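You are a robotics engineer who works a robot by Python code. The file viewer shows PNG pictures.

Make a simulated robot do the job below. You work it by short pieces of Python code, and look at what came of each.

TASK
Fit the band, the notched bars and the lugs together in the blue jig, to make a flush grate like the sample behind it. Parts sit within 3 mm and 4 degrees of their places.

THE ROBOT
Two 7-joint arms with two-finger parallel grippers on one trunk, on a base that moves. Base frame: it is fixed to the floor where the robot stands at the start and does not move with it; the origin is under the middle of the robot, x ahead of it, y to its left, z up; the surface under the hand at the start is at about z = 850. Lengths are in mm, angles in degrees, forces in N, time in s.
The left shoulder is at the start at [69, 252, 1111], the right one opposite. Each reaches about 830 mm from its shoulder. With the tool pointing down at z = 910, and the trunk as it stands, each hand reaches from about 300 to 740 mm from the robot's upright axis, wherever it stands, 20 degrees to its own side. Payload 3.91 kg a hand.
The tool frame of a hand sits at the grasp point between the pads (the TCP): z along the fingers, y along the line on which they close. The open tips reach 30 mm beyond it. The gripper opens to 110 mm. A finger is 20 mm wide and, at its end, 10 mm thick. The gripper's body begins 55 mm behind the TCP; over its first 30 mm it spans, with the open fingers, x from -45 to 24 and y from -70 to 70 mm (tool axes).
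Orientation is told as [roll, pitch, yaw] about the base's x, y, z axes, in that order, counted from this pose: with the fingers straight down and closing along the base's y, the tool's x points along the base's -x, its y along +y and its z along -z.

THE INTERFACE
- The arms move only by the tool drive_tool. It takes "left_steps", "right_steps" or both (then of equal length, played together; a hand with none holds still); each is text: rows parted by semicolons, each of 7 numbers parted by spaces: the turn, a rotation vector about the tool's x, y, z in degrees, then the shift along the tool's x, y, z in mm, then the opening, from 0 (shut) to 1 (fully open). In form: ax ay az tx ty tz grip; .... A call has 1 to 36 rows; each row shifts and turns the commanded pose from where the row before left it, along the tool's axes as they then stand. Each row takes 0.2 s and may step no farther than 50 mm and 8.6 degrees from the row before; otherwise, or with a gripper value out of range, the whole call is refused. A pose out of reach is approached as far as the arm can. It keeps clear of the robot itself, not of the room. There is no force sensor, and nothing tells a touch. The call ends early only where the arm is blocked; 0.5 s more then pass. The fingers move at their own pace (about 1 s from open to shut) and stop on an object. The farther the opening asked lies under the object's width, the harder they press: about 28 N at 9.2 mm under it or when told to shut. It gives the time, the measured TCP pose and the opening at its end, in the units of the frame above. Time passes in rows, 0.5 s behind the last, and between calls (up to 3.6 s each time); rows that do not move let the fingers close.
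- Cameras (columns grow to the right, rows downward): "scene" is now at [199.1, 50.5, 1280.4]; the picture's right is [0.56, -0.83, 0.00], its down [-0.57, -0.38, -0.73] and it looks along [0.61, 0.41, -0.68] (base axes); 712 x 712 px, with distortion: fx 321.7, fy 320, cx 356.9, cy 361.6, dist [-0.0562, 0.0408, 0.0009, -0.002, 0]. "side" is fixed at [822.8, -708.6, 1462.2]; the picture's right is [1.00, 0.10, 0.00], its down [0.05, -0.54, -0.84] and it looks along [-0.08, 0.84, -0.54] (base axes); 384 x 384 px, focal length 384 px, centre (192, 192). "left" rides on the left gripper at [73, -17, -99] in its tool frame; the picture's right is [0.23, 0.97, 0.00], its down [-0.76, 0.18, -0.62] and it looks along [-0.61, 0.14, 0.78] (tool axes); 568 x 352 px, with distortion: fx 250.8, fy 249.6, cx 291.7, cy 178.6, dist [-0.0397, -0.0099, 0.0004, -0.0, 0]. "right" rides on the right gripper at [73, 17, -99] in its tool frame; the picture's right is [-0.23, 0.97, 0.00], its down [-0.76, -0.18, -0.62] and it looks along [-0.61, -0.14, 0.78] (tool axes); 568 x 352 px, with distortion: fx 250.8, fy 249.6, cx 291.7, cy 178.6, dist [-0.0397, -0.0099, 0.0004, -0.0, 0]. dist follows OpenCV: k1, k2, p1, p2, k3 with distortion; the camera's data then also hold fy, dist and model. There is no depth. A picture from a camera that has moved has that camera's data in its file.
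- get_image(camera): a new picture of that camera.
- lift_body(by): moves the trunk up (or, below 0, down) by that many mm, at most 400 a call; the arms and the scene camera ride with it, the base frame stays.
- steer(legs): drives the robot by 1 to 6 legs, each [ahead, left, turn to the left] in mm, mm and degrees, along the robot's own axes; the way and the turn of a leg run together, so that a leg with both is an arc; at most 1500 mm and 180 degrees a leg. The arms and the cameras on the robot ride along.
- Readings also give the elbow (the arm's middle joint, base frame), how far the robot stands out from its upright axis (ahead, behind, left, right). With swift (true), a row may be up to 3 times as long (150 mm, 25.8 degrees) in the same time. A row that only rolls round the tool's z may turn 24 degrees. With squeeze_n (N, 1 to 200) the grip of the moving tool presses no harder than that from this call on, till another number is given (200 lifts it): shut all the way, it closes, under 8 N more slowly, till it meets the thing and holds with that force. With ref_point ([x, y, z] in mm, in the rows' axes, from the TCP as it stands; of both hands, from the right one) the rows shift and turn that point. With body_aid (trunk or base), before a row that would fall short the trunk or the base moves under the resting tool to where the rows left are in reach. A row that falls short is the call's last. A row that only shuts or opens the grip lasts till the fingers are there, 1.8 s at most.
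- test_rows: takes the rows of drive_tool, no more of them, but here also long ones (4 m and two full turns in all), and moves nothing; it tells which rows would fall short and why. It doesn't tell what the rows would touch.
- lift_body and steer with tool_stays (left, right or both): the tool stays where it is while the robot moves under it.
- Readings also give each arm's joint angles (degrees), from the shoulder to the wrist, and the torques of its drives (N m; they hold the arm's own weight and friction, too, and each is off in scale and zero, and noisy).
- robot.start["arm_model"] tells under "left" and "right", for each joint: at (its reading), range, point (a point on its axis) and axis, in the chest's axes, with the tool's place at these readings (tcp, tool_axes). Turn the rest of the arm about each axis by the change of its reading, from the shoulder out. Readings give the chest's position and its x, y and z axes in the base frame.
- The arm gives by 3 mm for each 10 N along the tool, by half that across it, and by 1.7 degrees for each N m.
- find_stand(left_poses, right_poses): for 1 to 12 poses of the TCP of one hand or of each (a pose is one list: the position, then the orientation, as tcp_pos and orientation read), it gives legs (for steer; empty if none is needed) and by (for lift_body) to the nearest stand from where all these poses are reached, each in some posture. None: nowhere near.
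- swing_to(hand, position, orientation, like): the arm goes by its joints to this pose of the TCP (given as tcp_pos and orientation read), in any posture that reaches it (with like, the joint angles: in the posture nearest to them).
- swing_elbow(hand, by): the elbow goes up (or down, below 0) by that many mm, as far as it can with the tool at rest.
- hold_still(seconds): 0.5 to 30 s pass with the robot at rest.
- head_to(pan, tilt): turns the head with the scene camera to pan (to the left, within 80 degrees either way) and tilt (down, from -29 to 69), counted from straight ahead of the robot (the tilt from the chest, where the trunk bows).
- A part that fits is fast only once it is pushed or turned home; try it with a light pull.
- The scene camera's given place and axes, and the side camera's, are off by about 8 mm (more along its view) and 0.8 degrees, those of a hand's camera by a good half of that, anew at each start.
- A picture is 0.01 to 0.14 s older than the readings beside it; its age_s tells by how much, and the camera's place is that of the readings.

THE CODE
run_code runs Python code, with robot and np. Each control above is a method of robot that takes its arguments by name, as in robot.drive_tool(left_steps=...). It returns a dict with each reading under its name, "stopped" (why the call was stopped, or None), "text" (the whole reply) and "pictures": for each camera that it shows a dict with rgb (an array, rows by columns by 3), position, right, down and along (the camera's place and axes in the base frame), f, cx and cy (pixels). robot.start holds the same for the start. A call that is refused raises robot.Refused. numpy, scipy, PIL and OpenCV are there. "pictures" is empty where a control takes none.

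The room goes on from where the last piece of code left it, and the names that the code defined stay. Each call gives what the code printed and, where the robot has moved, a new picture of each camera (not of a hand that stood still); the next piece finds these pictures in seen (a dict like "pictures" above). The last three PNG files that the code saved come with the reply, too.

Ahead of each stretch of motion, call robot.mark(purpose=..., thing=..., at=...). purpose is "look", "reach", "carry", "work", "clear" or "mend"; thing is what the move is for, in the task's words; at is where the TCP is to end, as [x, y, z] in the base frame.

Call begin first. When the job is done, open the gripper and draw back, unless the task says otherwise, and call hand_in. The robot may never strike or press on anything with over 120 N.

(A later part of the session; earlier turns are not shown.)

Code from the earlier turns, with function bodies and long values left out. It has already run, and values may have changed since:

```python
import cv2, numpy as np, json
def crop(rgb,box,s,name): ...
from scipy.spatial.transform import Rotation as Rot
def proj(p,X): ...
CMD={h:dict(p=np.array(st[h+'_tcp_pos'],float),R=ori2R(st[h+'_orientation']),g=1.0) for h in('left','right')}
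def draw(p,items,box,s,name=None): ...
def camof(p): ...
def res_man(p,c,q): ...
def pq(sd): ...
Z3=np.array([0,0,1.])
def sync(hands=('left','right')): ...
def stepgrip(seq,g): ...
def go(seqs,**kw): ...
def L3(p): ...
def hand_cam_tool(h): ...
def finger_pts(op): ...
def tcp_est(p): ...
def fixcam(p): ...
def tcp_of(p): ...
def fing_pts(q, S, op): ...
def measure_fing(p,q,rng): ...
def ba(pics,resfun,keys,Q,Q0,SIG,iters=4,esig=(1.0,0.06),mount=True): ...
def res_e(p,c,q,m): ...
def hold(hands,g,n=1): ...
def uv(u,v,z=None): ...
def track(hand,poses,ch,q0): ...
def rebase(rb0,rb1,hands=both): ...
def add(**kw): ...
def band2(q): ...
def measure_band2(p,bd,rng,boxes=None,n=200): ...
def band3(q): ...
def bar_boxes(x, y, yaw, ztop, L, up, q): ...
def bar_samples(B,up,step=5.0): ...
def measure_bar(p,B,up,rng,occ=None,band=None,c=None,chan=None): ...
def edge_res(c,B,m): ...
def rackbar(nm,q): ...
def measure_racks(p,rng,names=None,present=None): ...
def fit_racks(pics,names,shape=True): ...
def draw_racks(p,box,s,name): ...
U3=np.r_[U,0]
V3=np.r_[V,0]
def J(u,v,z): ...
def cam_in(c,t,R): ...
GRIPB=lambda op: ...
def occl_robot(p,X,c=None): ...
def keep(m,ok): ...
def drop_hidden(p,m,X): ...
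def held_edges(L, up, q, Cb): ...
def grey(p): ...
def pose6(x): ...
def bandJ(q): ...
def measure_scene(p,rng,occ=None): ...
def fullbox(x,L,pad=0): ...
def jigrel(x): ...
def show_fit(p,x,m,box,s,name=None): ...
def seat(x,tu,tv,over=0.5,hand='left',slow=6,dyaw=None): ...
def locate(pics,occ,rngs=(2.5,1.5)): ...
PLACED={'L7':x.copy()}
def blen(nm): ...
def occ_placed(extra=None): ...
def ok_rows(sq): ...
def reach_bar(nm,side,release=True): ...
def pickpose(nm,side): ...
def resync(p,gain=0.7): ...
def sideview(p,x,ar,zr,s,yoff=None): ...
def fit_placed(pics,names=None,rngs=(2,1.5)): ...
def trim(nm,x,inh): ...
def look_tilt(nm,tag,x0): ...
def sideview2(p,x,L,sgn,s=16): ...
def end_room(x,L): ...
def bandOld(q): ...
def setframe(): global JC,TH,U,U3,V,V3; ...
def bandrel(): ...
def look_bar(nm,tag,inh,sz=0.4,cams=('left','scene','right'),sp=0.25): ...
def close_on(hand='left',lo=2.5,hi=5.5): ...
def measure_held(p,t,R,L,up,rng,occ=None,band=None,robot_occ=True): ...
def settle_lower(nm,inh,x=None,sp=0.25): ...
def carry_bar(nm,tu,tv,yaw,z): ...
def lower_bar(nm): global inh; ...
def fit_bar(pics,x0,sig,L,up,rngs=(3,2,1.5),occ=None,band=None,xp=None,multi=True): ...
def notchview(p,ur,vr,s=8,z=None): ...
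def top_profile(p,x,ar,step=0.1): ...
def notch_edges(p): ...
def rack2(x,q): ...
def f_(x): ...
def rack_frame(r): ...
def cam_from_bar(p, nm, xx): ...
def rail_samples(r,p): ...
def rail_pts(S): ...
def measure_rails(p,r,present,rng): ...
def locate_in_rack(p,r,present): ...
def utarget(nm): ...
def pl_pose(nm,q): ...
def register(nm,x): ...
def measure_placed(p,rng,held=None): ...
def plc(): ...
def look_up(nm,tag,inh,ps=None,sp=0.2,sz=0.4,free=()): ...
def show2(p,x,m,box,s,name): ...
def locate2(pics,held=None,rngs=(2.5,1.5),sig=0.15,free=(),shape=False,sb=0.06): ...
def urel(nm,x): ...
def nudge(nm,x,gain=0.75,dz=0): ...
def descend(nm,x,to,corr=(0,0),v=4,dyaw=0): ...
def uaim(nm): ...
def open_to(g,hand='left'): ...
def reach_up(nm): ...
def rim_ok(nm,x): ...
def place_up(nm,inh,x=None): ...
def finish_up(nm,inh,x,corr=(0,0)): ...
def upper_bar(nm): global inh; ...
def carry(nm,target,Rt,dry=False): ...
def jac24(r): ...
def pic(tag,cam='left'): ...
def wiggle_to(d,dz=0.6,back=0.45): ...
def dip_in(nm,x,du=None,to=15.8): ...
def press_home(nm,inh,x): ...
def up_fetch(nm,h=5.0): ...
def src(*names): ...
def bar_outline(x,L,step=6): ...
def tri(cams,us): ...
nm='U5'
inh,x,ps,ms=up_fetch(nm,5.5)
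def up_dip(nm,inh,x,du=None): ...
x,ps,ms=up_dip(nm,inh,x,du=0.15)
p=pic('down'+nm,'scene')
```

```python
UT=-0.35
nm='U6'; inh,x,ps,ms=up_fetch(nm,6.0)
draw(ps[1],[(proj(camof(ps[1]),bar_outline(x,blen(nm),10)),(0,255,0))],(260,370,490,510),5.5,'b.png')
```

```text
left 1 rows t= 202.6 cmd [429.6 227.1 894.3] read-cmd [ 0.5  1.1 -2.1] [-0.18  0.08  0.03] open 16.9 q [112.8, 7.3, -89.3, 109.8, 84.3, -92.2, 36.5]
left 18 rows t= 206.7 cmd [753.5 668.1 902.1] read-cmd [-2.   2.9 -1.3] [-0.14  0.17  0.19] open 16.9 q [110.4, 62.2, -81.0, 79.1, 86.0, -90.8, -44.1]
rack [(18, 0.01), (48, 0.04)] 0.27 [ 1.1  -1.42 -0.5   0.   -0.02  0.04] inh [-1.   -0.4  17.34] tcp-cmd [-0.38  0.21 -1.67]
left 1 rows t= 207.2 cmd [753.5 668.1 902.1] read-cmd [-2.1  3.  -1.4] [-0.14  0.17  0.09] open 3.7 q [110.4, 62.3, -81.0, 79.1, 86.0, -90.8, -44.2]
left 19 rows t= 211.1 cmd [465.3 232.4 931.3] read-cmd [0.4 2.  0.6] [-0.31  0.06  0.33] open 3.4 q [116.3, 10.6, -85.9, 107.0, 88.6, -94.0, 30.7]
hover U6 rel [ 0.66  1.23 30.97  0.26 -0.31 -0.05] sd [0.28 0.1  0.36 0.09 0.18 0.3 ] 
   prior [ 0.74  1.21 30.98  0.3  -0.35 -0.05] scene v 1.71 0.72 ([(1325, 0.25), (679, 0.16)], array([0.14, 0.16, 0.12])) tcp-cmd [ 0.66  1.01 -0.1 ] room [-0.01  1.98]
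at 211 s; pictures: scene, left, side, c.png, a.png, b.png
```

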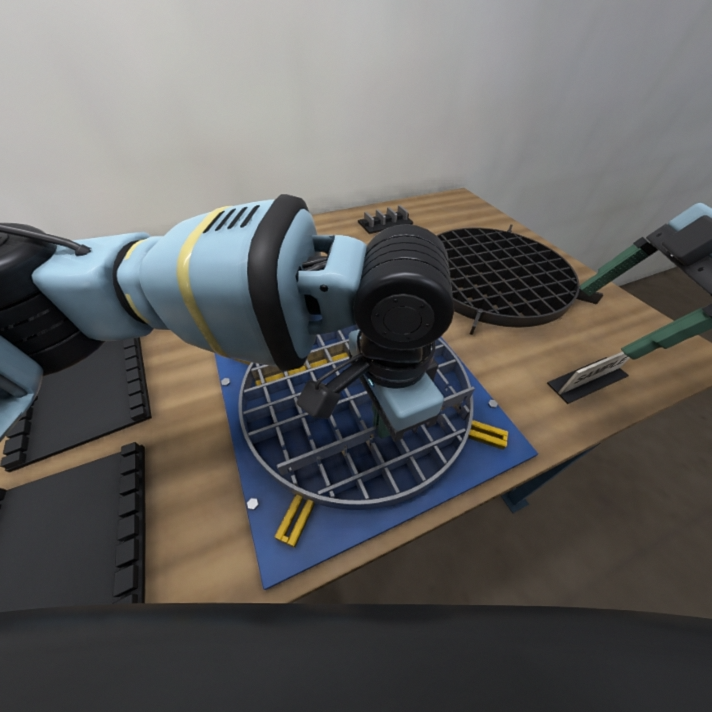

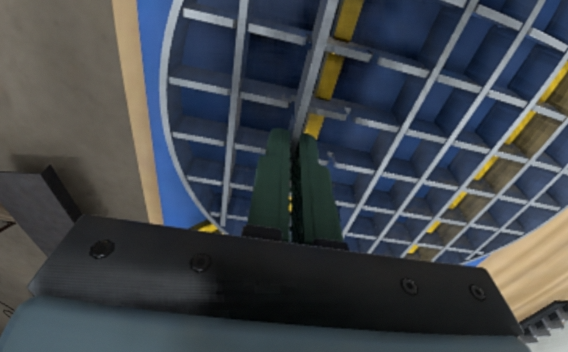

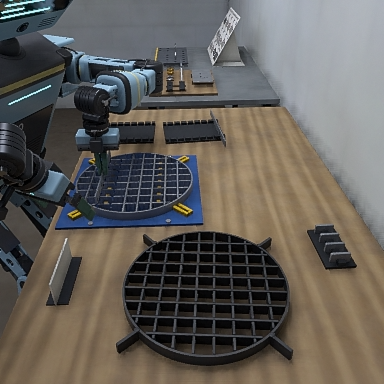

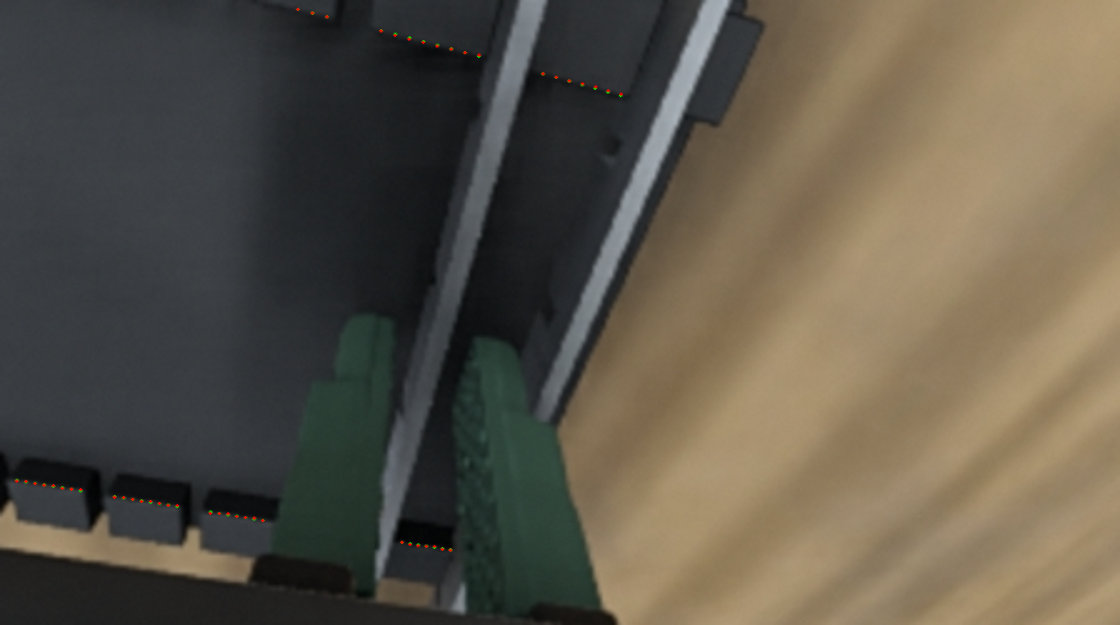

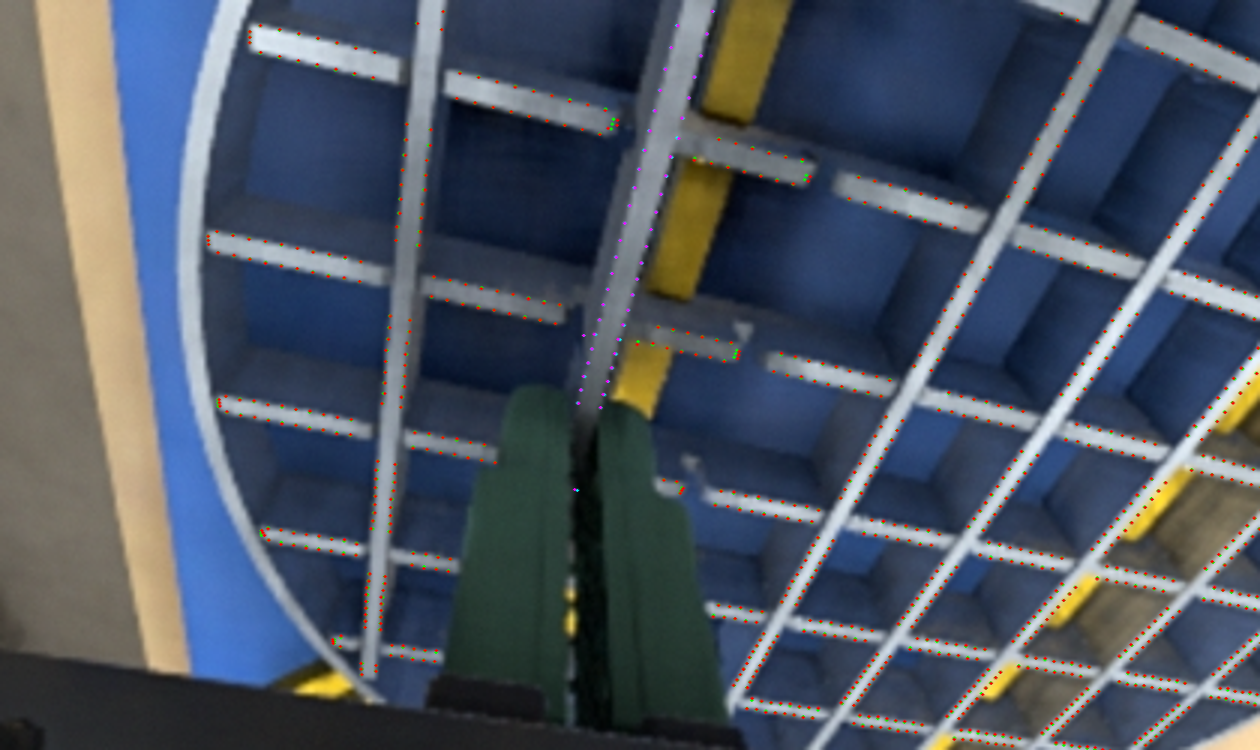

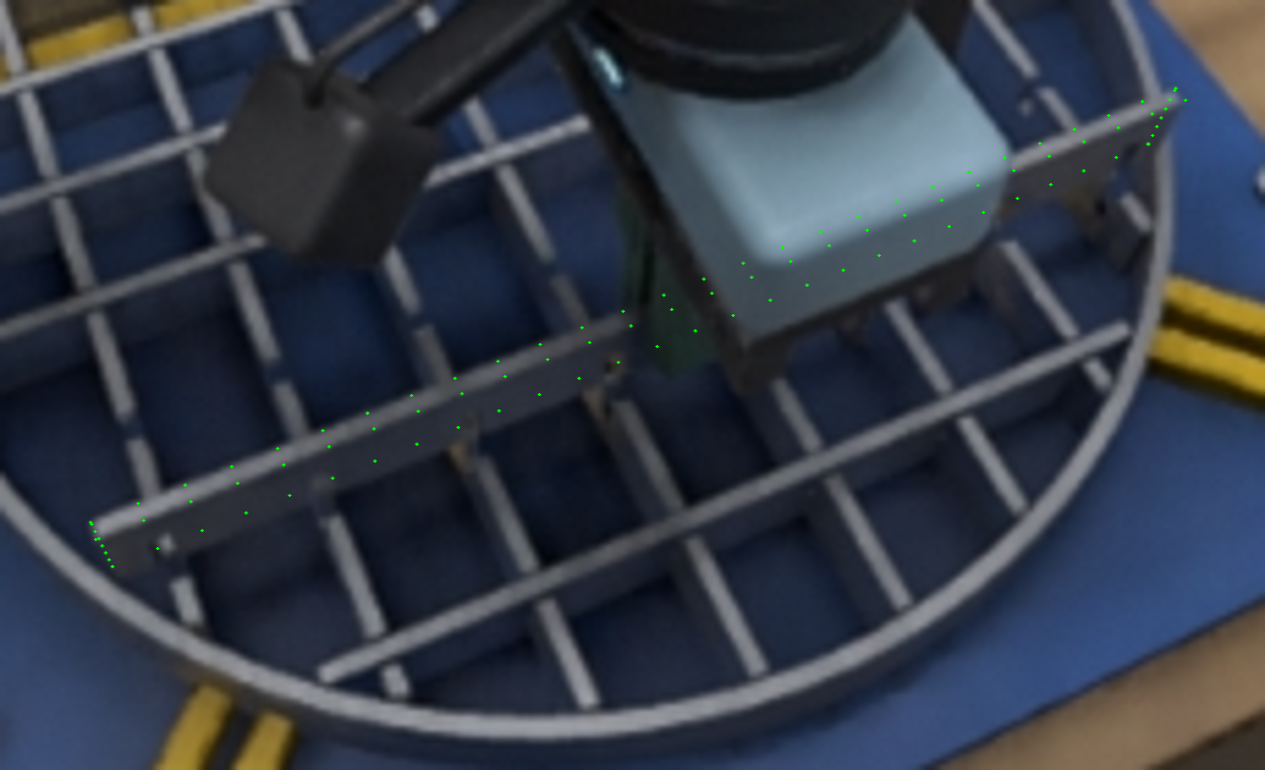

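```python
x,ps,ms=up_dip(nm,inh,x,du=-0.35)
draw(ps[1],[(proj(camof(ps[1]),bar_outline(x,blen(nm),10)),(0,255,0))],(260,370,490,510),5.5,'b.png')
```

```text
dip -1 0.0 -1.19 -0.35
left 7 rows t= 212.9 cmd [465.  231.8 915.7] read-cmd [1.2 2.6 1.1] [-0.02  0.1   0.33] open 3.4 q [114.9, 10.2, -87.3, 106.4, 87.1, -93.3, 30.5]
half U6 rel [ 0.06  0.51 14.27  0.3   0.39 -0.07] sd [0.29 0.1  0.55 0.1  0.37 0.3 ] 
   prior [ 0.09  0.46 14.37  0.33  0.3  -0.07] scene v 1.17 0.78 ([(1125, 0.26), (644, 0.17)], array([0.12, 0.15, 0.11])) tcp-cmd [ 0.43  0.6  -1.03] room [-0.08  1.36]
at 213 s; pictures: scene, left, side, a.png, b.png
```

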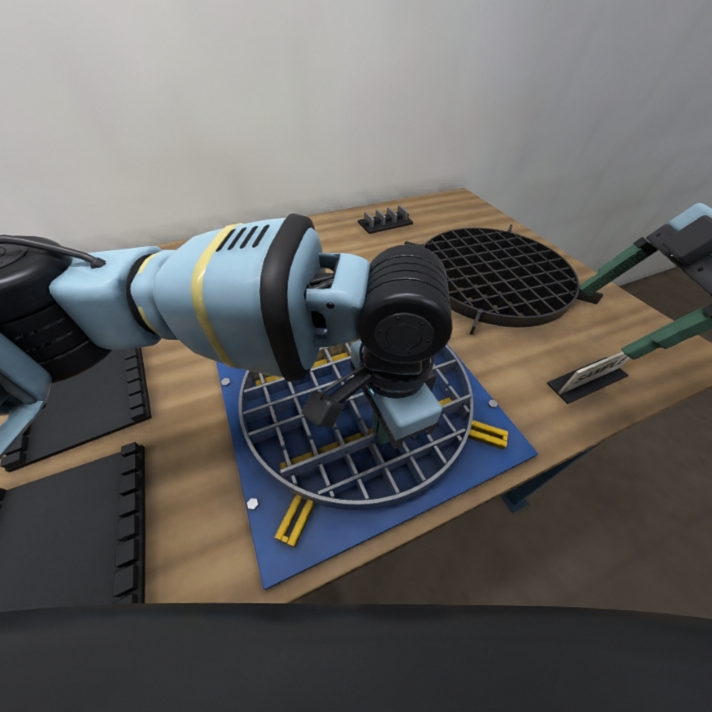

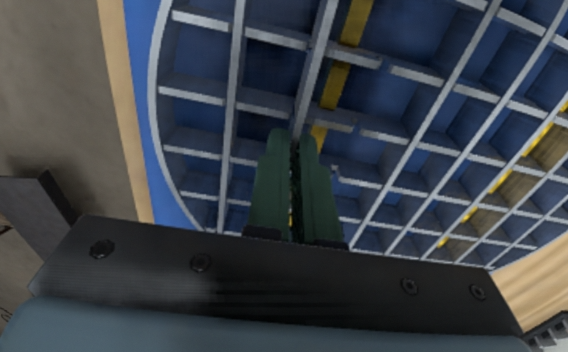

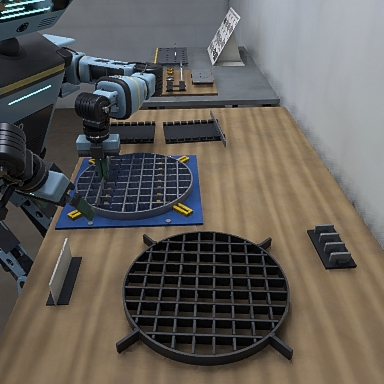

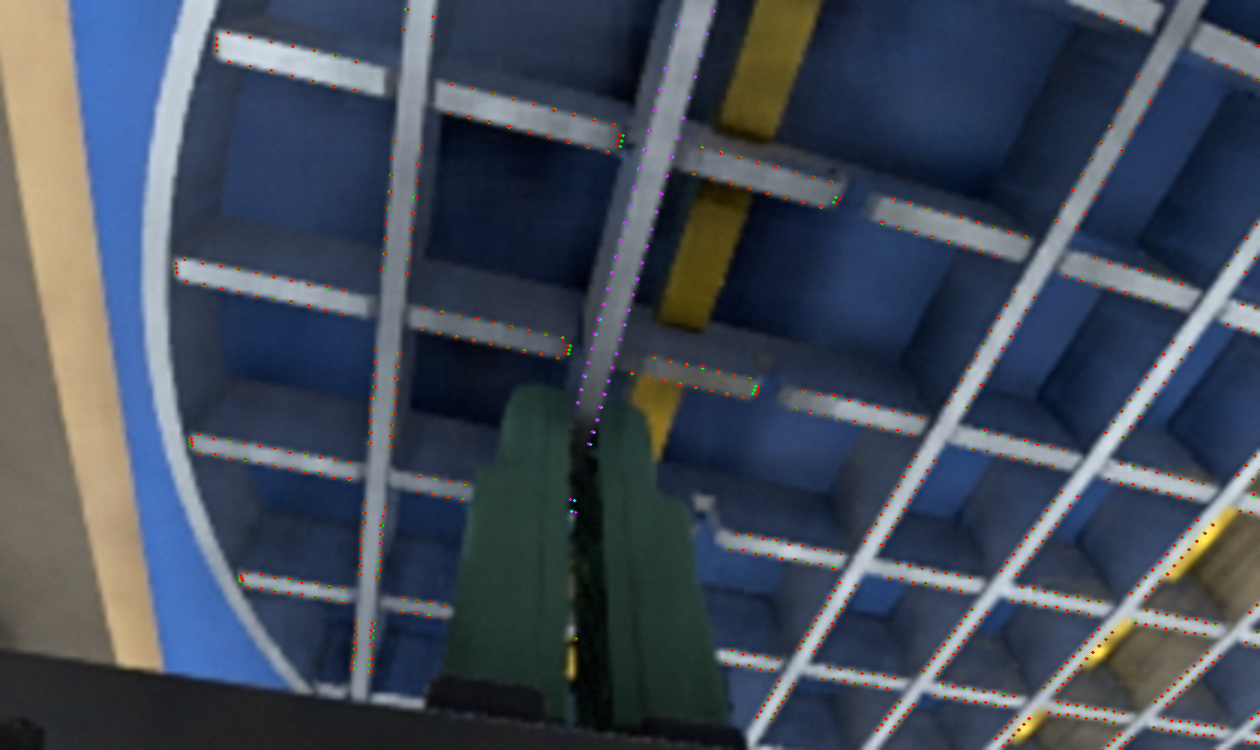

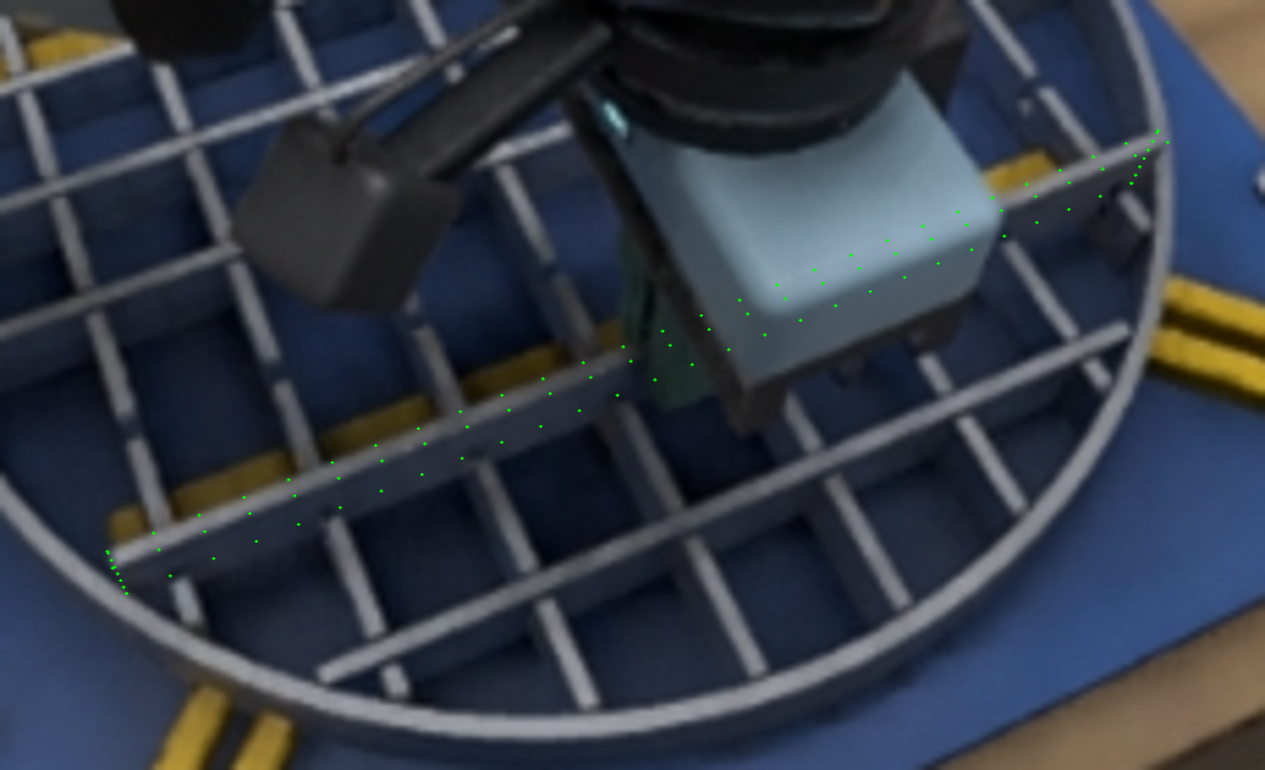

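```python
press_home(nm,inh,x)
p=pic('down'+nm,'scene'); draw(p,[(proj(camof(p),bar_outline(PLACED[nm],blen(nm),10)),(0,255,0))],(260,370,490,510),5.5,'b.png')
```

```text
left 4 rows t= 213.9 cmd [465.  231.8 900. ] read-cmd [-0.2  0.8  1. ] [-0.05  0.3   0.13] open 3.4 q [113.4, 10.4, -88.3, 106.4, 85.3, -92.0, 30.2]
down U6 rel [-0.33  0.1  -0.24  0.21  0.14 -0.27] sd [0.29 0.11 0.67 0.1  0.38 0.3 ] 
   prior [-0.29  0.05 -0.22  0.24 -0.03 -0.28] scene v 0.48 0.79 ([(967, 0.26), (589, 0.16)], array([0.12, 0.2 , 0.11])) tcp-cmd [0.16 0.25 0.04] room [0.22 0.55]
L5(-0.17 0.26 -0.04)  L7(-0.33 0.53 0.00)  L4(-0.37 0.75 0.05)  L6(-0.33 0.67 0.10)  L2(-0.36 0.57 0.10)  L0(-0.19 0.58 0.15)  L3(-0.73 0.70 0.12)  L1(-0.41 0.43 0.10)  U5(-0.50 0.29 0.05)  U6(-0.33 0.10 0.21)  U4(-0.36 0.50 -0.03)  U1(-0.93 -0.37 0.02)  U3(-0.79 0.37 -0.13)  U2(-0.79 0.40 0.07)  U0(-0.68 0.05 -0.05) band [0.26 0.29]
at 214 s; pictures: scene, left, side, a.png, b.png
```

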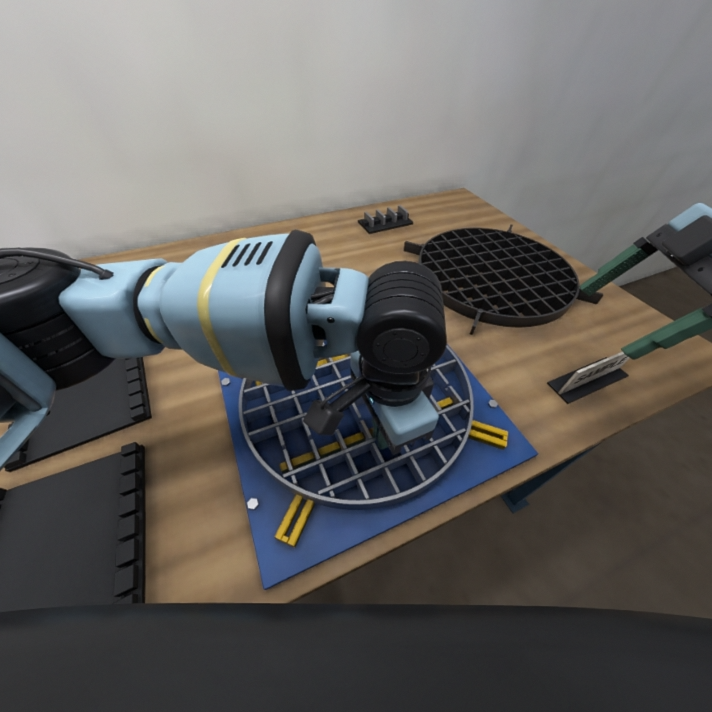

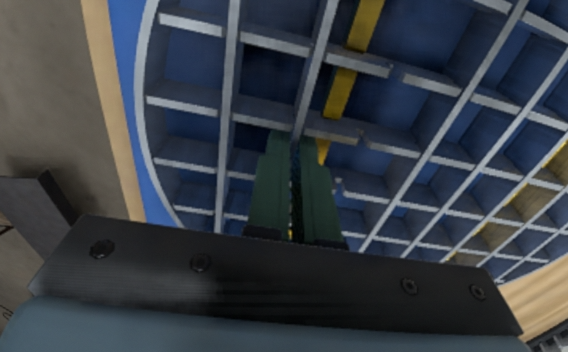

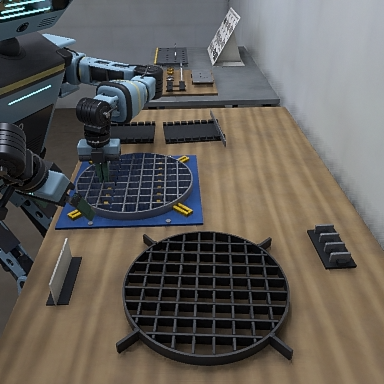

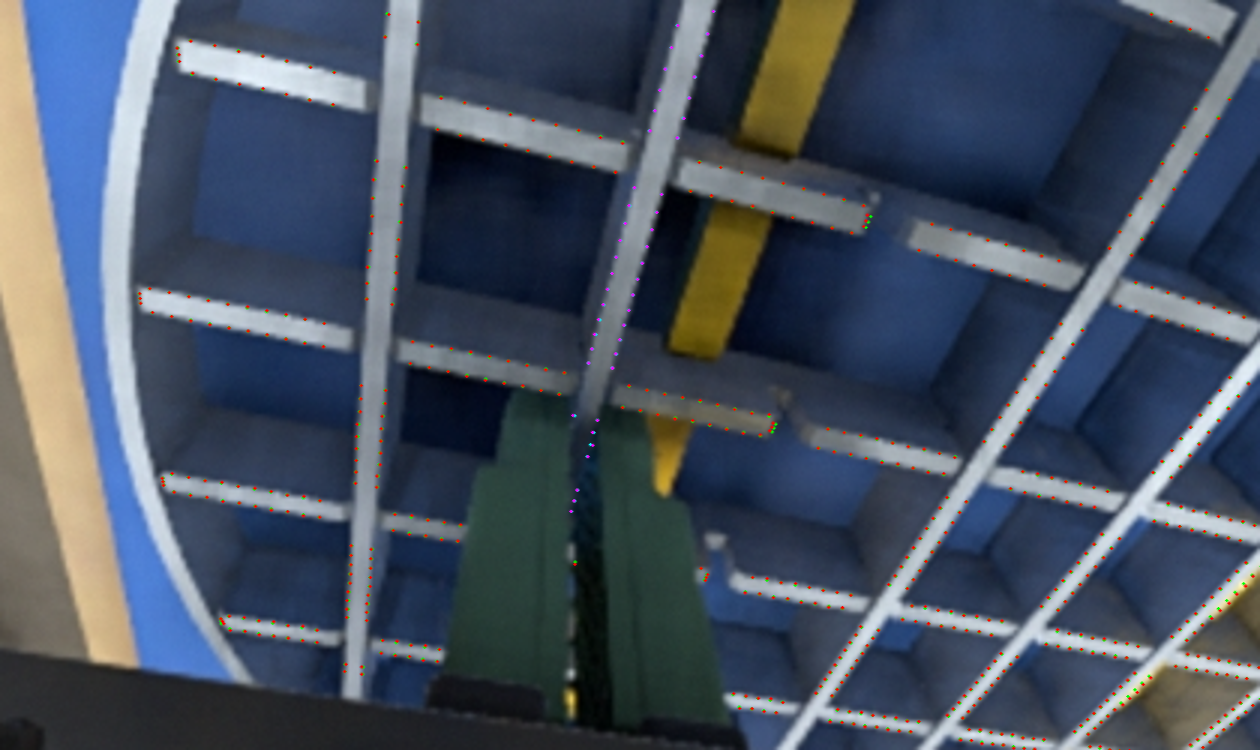

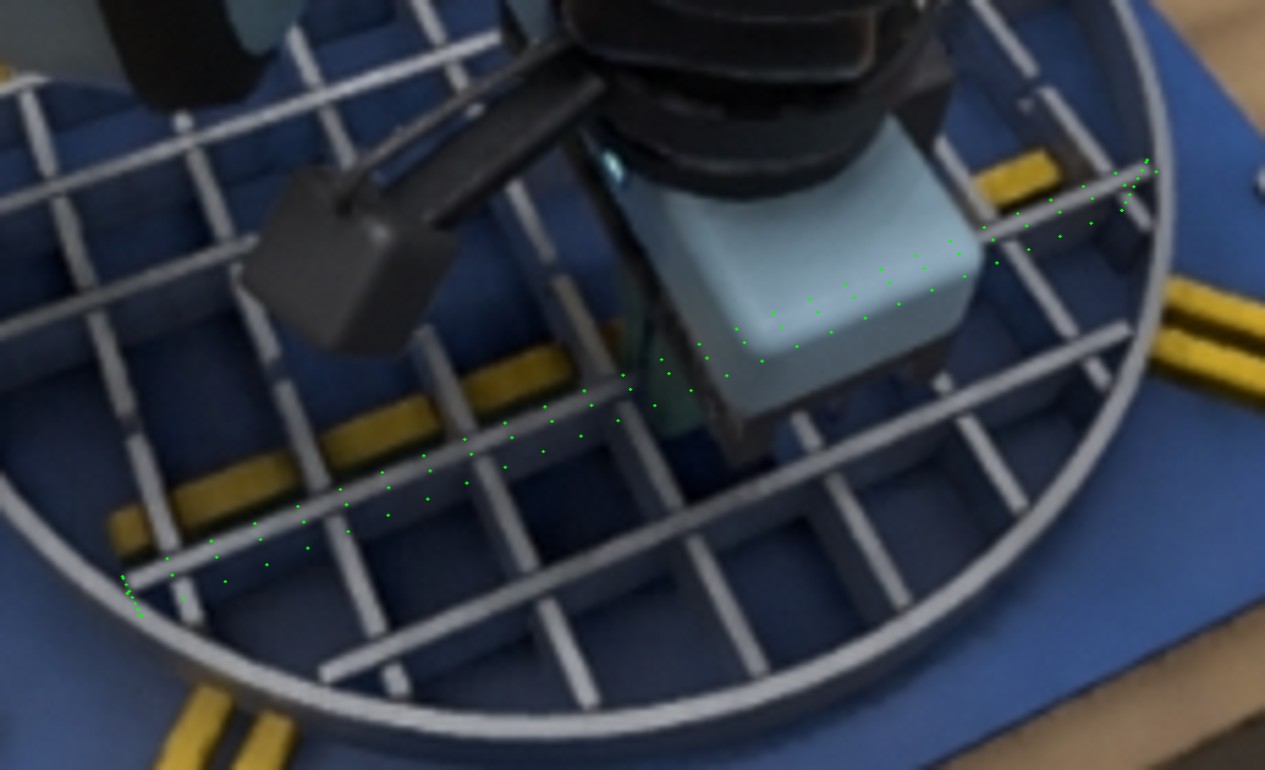

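```python
nm='U7'; inh,x,ps,ms=up_fetch(nm,6.0)
draw(ps[1],[(proj(camof(ps[1]),bar_outline(x,blen(nm),10)),(0,255,0))],(240,350,490,500),5.2,'b.png')
```

```text
left 1 rows t= 214.5 cmd [465.1 231.9 900. ] read-cmd [1.9 0.4 0.2] [-0.05  0.3   0.13] open 17.5 q [113.3, 10.4, -88.4, 106.2, 85.2, -91.9, 30.0]
left 18 rows t= 218.6 cmd [779.8 674.1 902.1] read-cmd [-0.7 -0.4 -3.1] [-0.26  0.25 -0.01] open 17.5 q [111.7, 58.1, -82.5, 69.9, 86.3, -90.1, -49.4]
rack [(11, -0.02), (48, 0.03)] 0.28 [-0.26 -1.03  0.28 -0.   -0.03  0.01] inh [ 0.01  0.09 15.99] tcp-cmd [-0.62 -0.86 -3.01]
left 1 rows t= 219.1 cmd [779.8 674.1 902.1] read-cmd [-0.6 -0.4 -3.3] [-0.26  0.25 -0.01] open 3.9 q [111.7, 58.1, -82.5, 69.9, 86.3, -90.1, -49.4]
left 19 rows t= 223.3 cmd [500.6 236.3 930. ] read-cmd [0.9 1.  0. ] [-0.01  0.1   0.23] open 3.9 q [117.7, 12.4, -86.2, 102.6, 89.3, -93.7, 24.5]
hover U7 rel [-0.28  0.27 30.43  0.21  0.03 -0.09] sd [0.27 0.09 0.27 0.08 0.15 0.26] 
   prior [-0.18  0.32 30.44  0.25 -0.06  0.02] scene v 0.8 0.67 ([(1443, 0.25), (1149, 0.17)], array([0.13, 0.15, 0.1 ])) tcp-cmd [ 0.18 -0.07 -0.64] room [0.09 0.44]
at 223 s; pictures: scene, left, side, c.png, a.png, b.png
```

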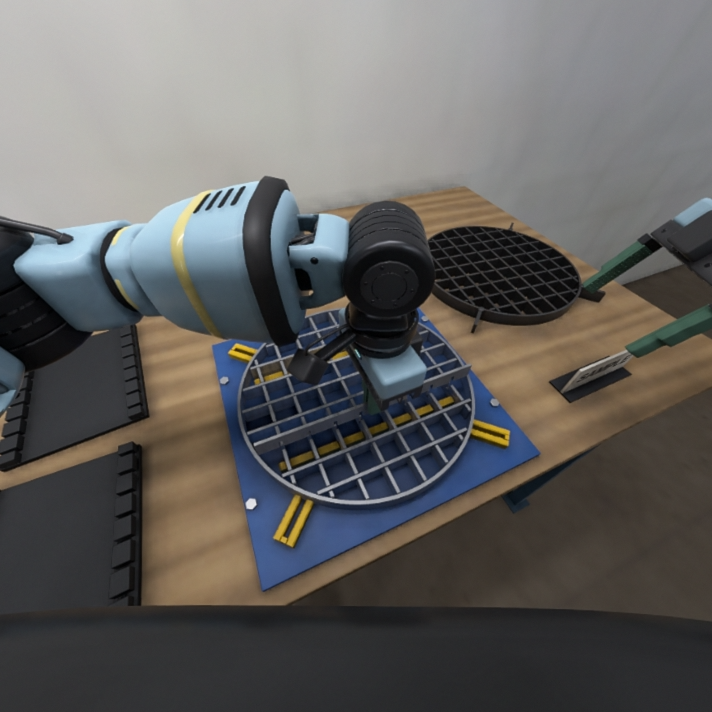

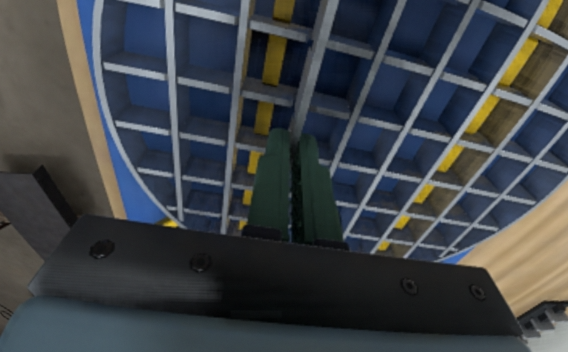

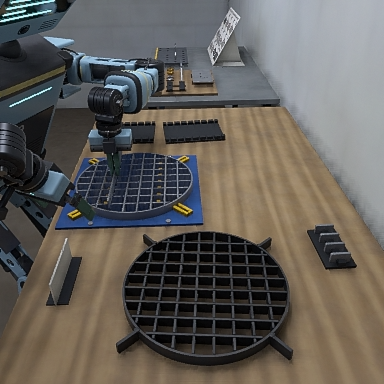

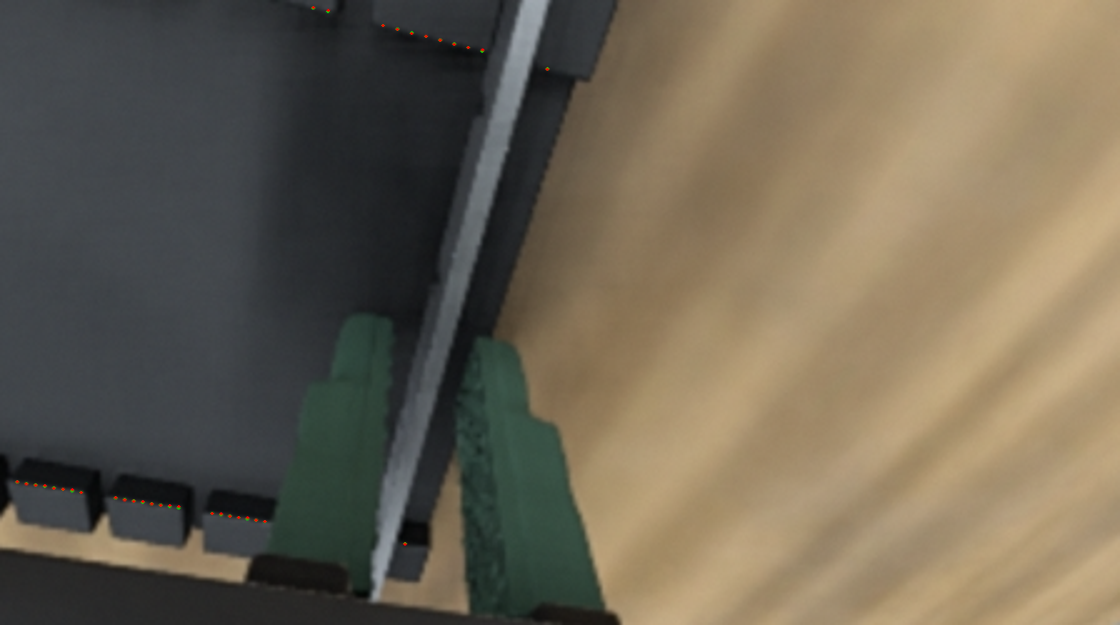

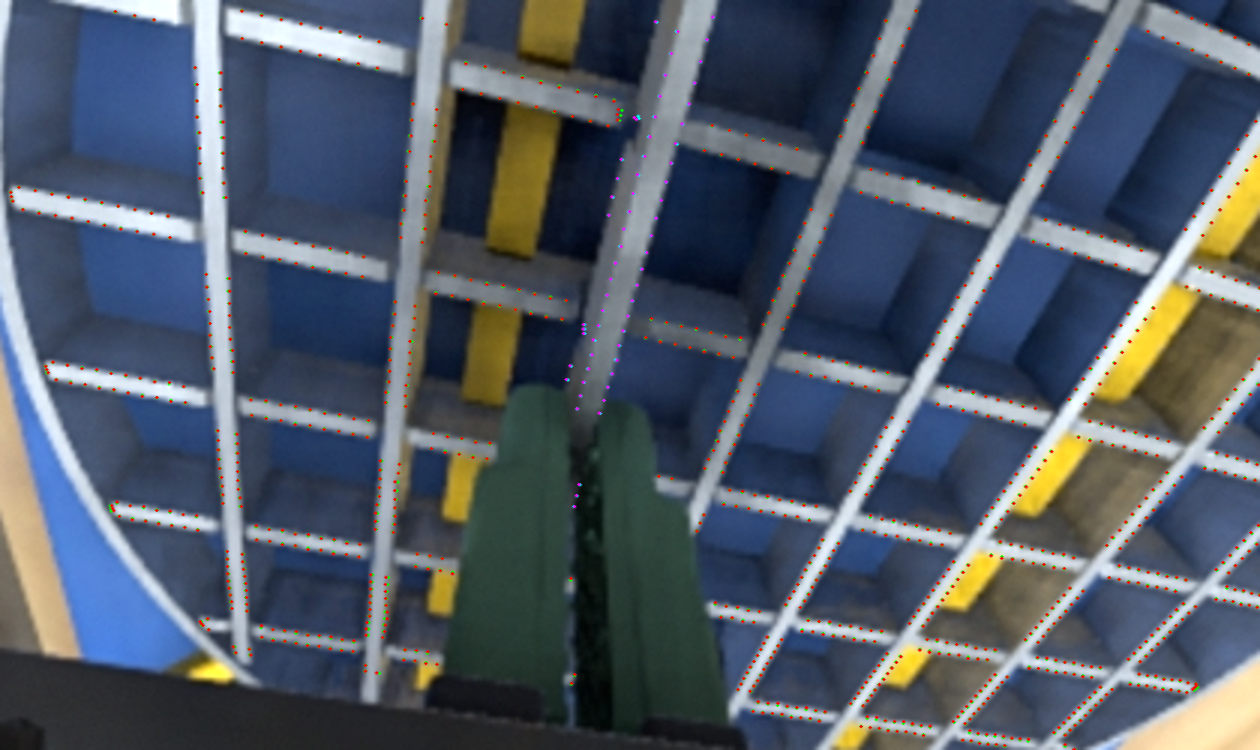

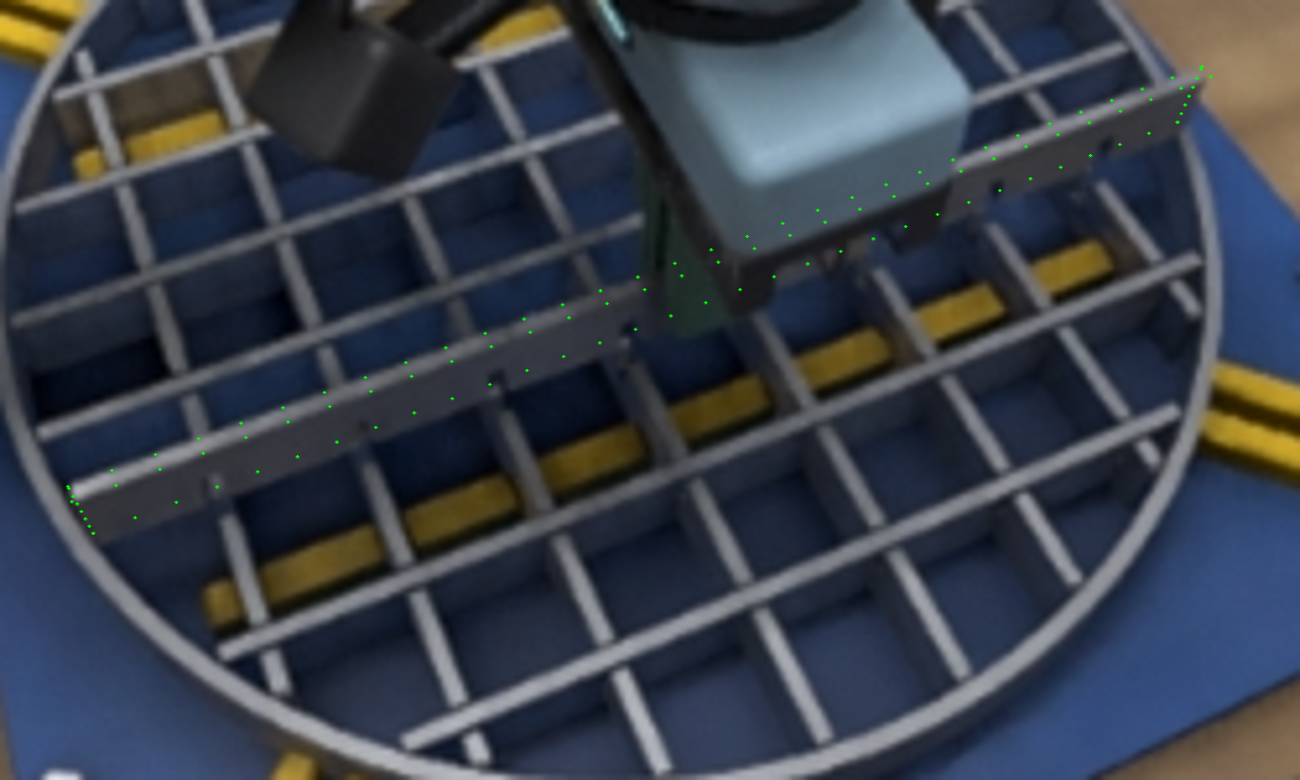

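```python
def dip_in(nm,x,du=None,to=15.8,extra=0.0):
    r=urel(nm,x); room=end_room(x,blen(nm)); L=blen(nm); p0,Ra=CMD['left']['p'].copy(),CMD['left']['R'].copy()
    s=1 if room[0]>=room[1] else -1
    def Rt(pit): return Rot.from_rotvec(np.radians(pit-r[4])*U3).as_matrix()@Ra
    pit=-s*np.degrees(2.6/(L/2)); du=0.75*(uaim(nm)[0]-r[0]) if du is None else du
    first=max(room); pre=-s*max(0,1.3-first)*0.8; sh=s*(min(1.3,0.6*(first+abs(pre)))+extra); z=r[2]+0.5
    P=lambda dv,zz:p0+du*U3+dv*V3+(zz-z)*Z3
    back=(uaim(nm)[1]-r[1])*0.7-0.2
    seq=[(P(pre,max(26.5,min(z,28.2))),Rt(pit)),(P(pre,25.0),Rt(pit)),(P(pre+sh,24.8),Rt(pit)),(P(pre+sh,22.5),Rt(pit)),(P(pre+sh,20),Rt(0.6*pit)),(P(0.5*(pre+sh+back),17.5),Rt(0)),(P(back,to),Rt(0))]
    print('dip',s,round(pre,2),round(sh,2),round(du,2))
    return go({'left':[(p,R,0.) for p,R in seq]})
dip_in(nm,x,du=0.3,extra=0.8)
x,ps,ms=look_up(nm,'half',inh,sp=0.8,sz=0.6)
show2(ps[0],x,ms[0],(100,0,520,250),3.0,'a.png')
draw(ps[1],[(proj(camof(ps[1]),bar_outline(x,blen(nm),10)),(0,255,0))],(240,350,490,500),5.2,'b.png')
```

```text
dip -1 0.69 -1.48 0.3
left 7 rows t= 225.0 cmd [501.  236.2 914.9] read-cmd [-0.7  0.6 -0.8] [-0.02  0.3   0.13] open 3.9 q [116.2, 12.5, -87.2, 102.4, 87.8, -92.6, 24.0]
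half U7 rel [ 0.69  0.14 14.94  0.14  0.19 -0.29] sd [0.28 0.1  0.34 0.09 0.23 0.28] 
   prior [ 0.77  0.09 14.92  0.14 -0.06 -0.25] scene v 0.59 0.7 ([(1217, 0.25), (1060, 0.17)], array([0.12, 0.14, 0.09])) tcp-cmd [ 0.91 -0.1  -1.03] room [0.52 0.62]
at 225 s; pictures: scene, left, side, a.png, b.png
```

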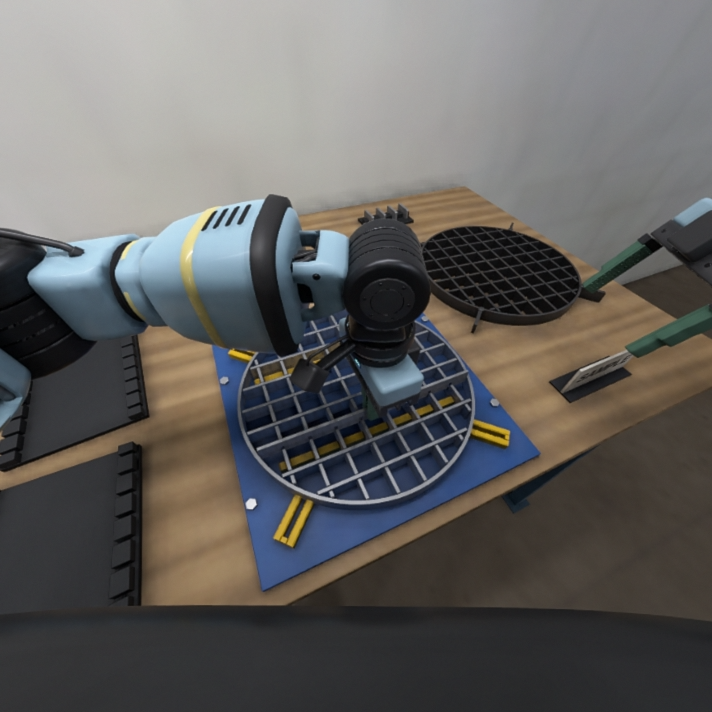

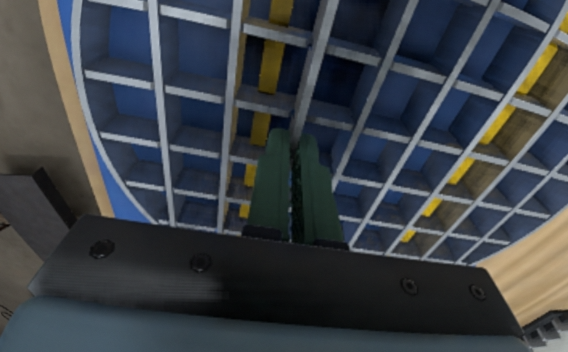

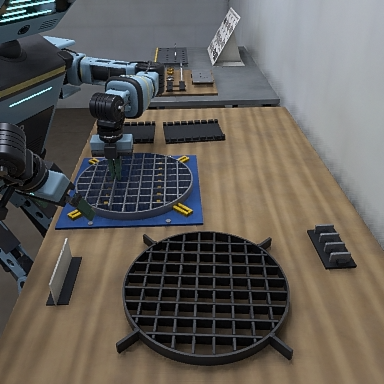

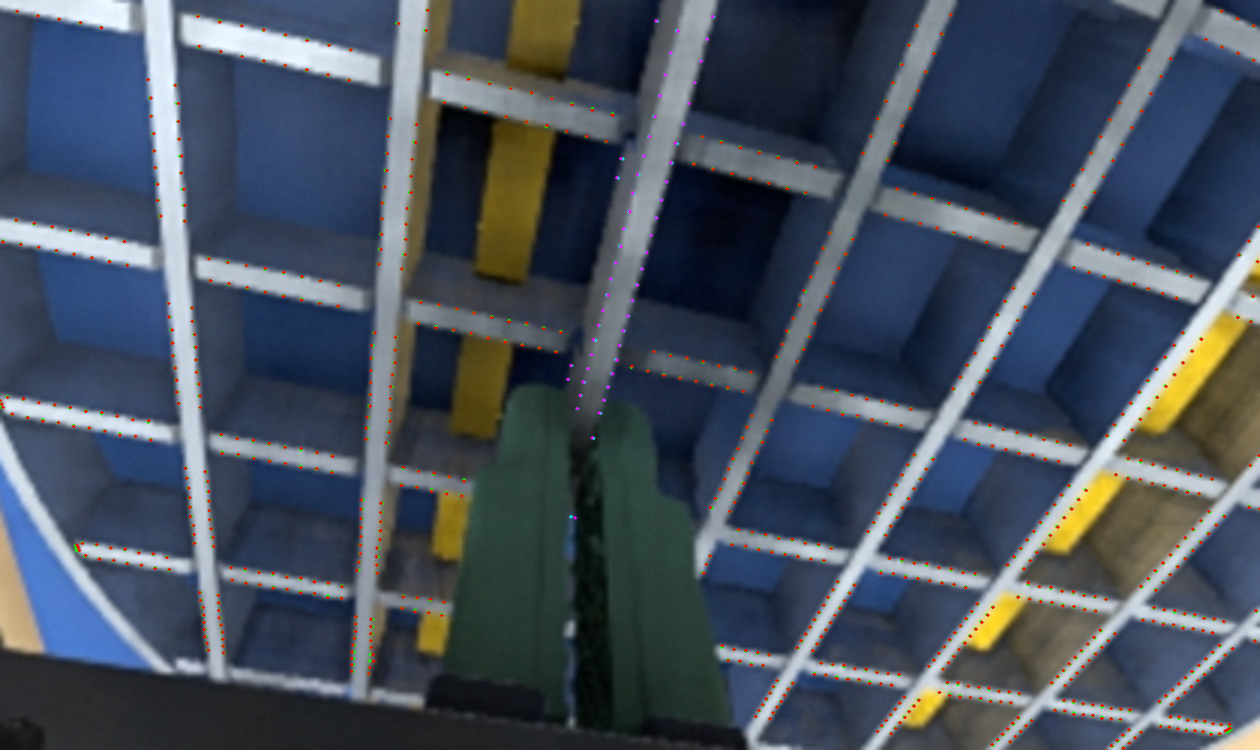

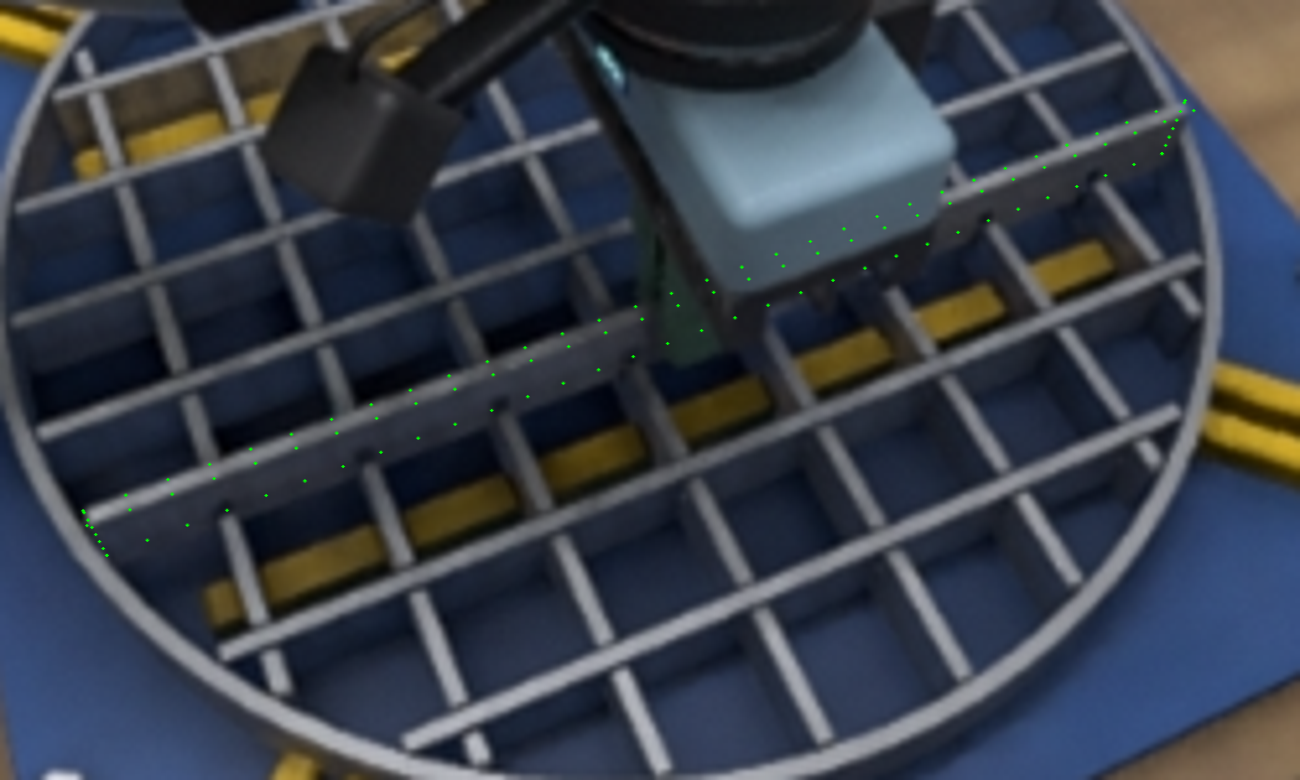

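```python
UT=-0.6
press_home(nm,inh,x)
p=pic('down'+nm,'scene'); draw(p,[(proj(camof(p),bar_outline(PLACED[nm],blen(nm),10)),(0,255,0))],(240,350,490,500),5.2,'b.png')
```

```text
left 5 rows t= 226.3 cmd [500.3 236.1 898.5] read-cmd [0.1 1.5 1.5] [0.07 0.21 0.13] open 3.9 q [114.7, 12.5, -88.2, 102.4, 86.1, -91.5, 24.0]
down U7 rel [-0.46  0.08 -0.27  0.12  0.04 -0.22] sd [0.28 0.1  0.39 0.09 0.24 0.3 ] 
   prior [-0.41  0.04 -0.15  0.12 -0.17 -0.23] scene v 0.32 0.72 ([(1076, 0.25), (1001, 0.18)], array([0.12, 0.19, 0.09])) tcp-cmd [ 0.38 -0.2   0.24] room [0.28 0.11]
L5(-0.17 0.21 -0.03)  L7(-0.33 0.41 0.04)  L4(-0.14 0.78 0.12)  L6(-0.22 0.69 0.14)  L2(-0.20 0.59 0.12)  L0(-0.23 0.59 0.15)  L3(-0.73 0.70 0.13)  L1(-0.42 0.54 0.09)  U5(-0.41 0.29 0.04)  U6(-0.36 0.10 0.16)  U7(-0.46 0.08 0.12)  U4(-0.32 0.50 -0.04)  U1(-0.93 -0.37 0.01)  U3(-0.84 0.37 -0.12)  U2(-0.87 0.40 0.06)  U0(-0.79 0.05 -0.06) band [0.22 0.3 ]
at 226 s; pictures: scene, left, side, a.png, b.png
```

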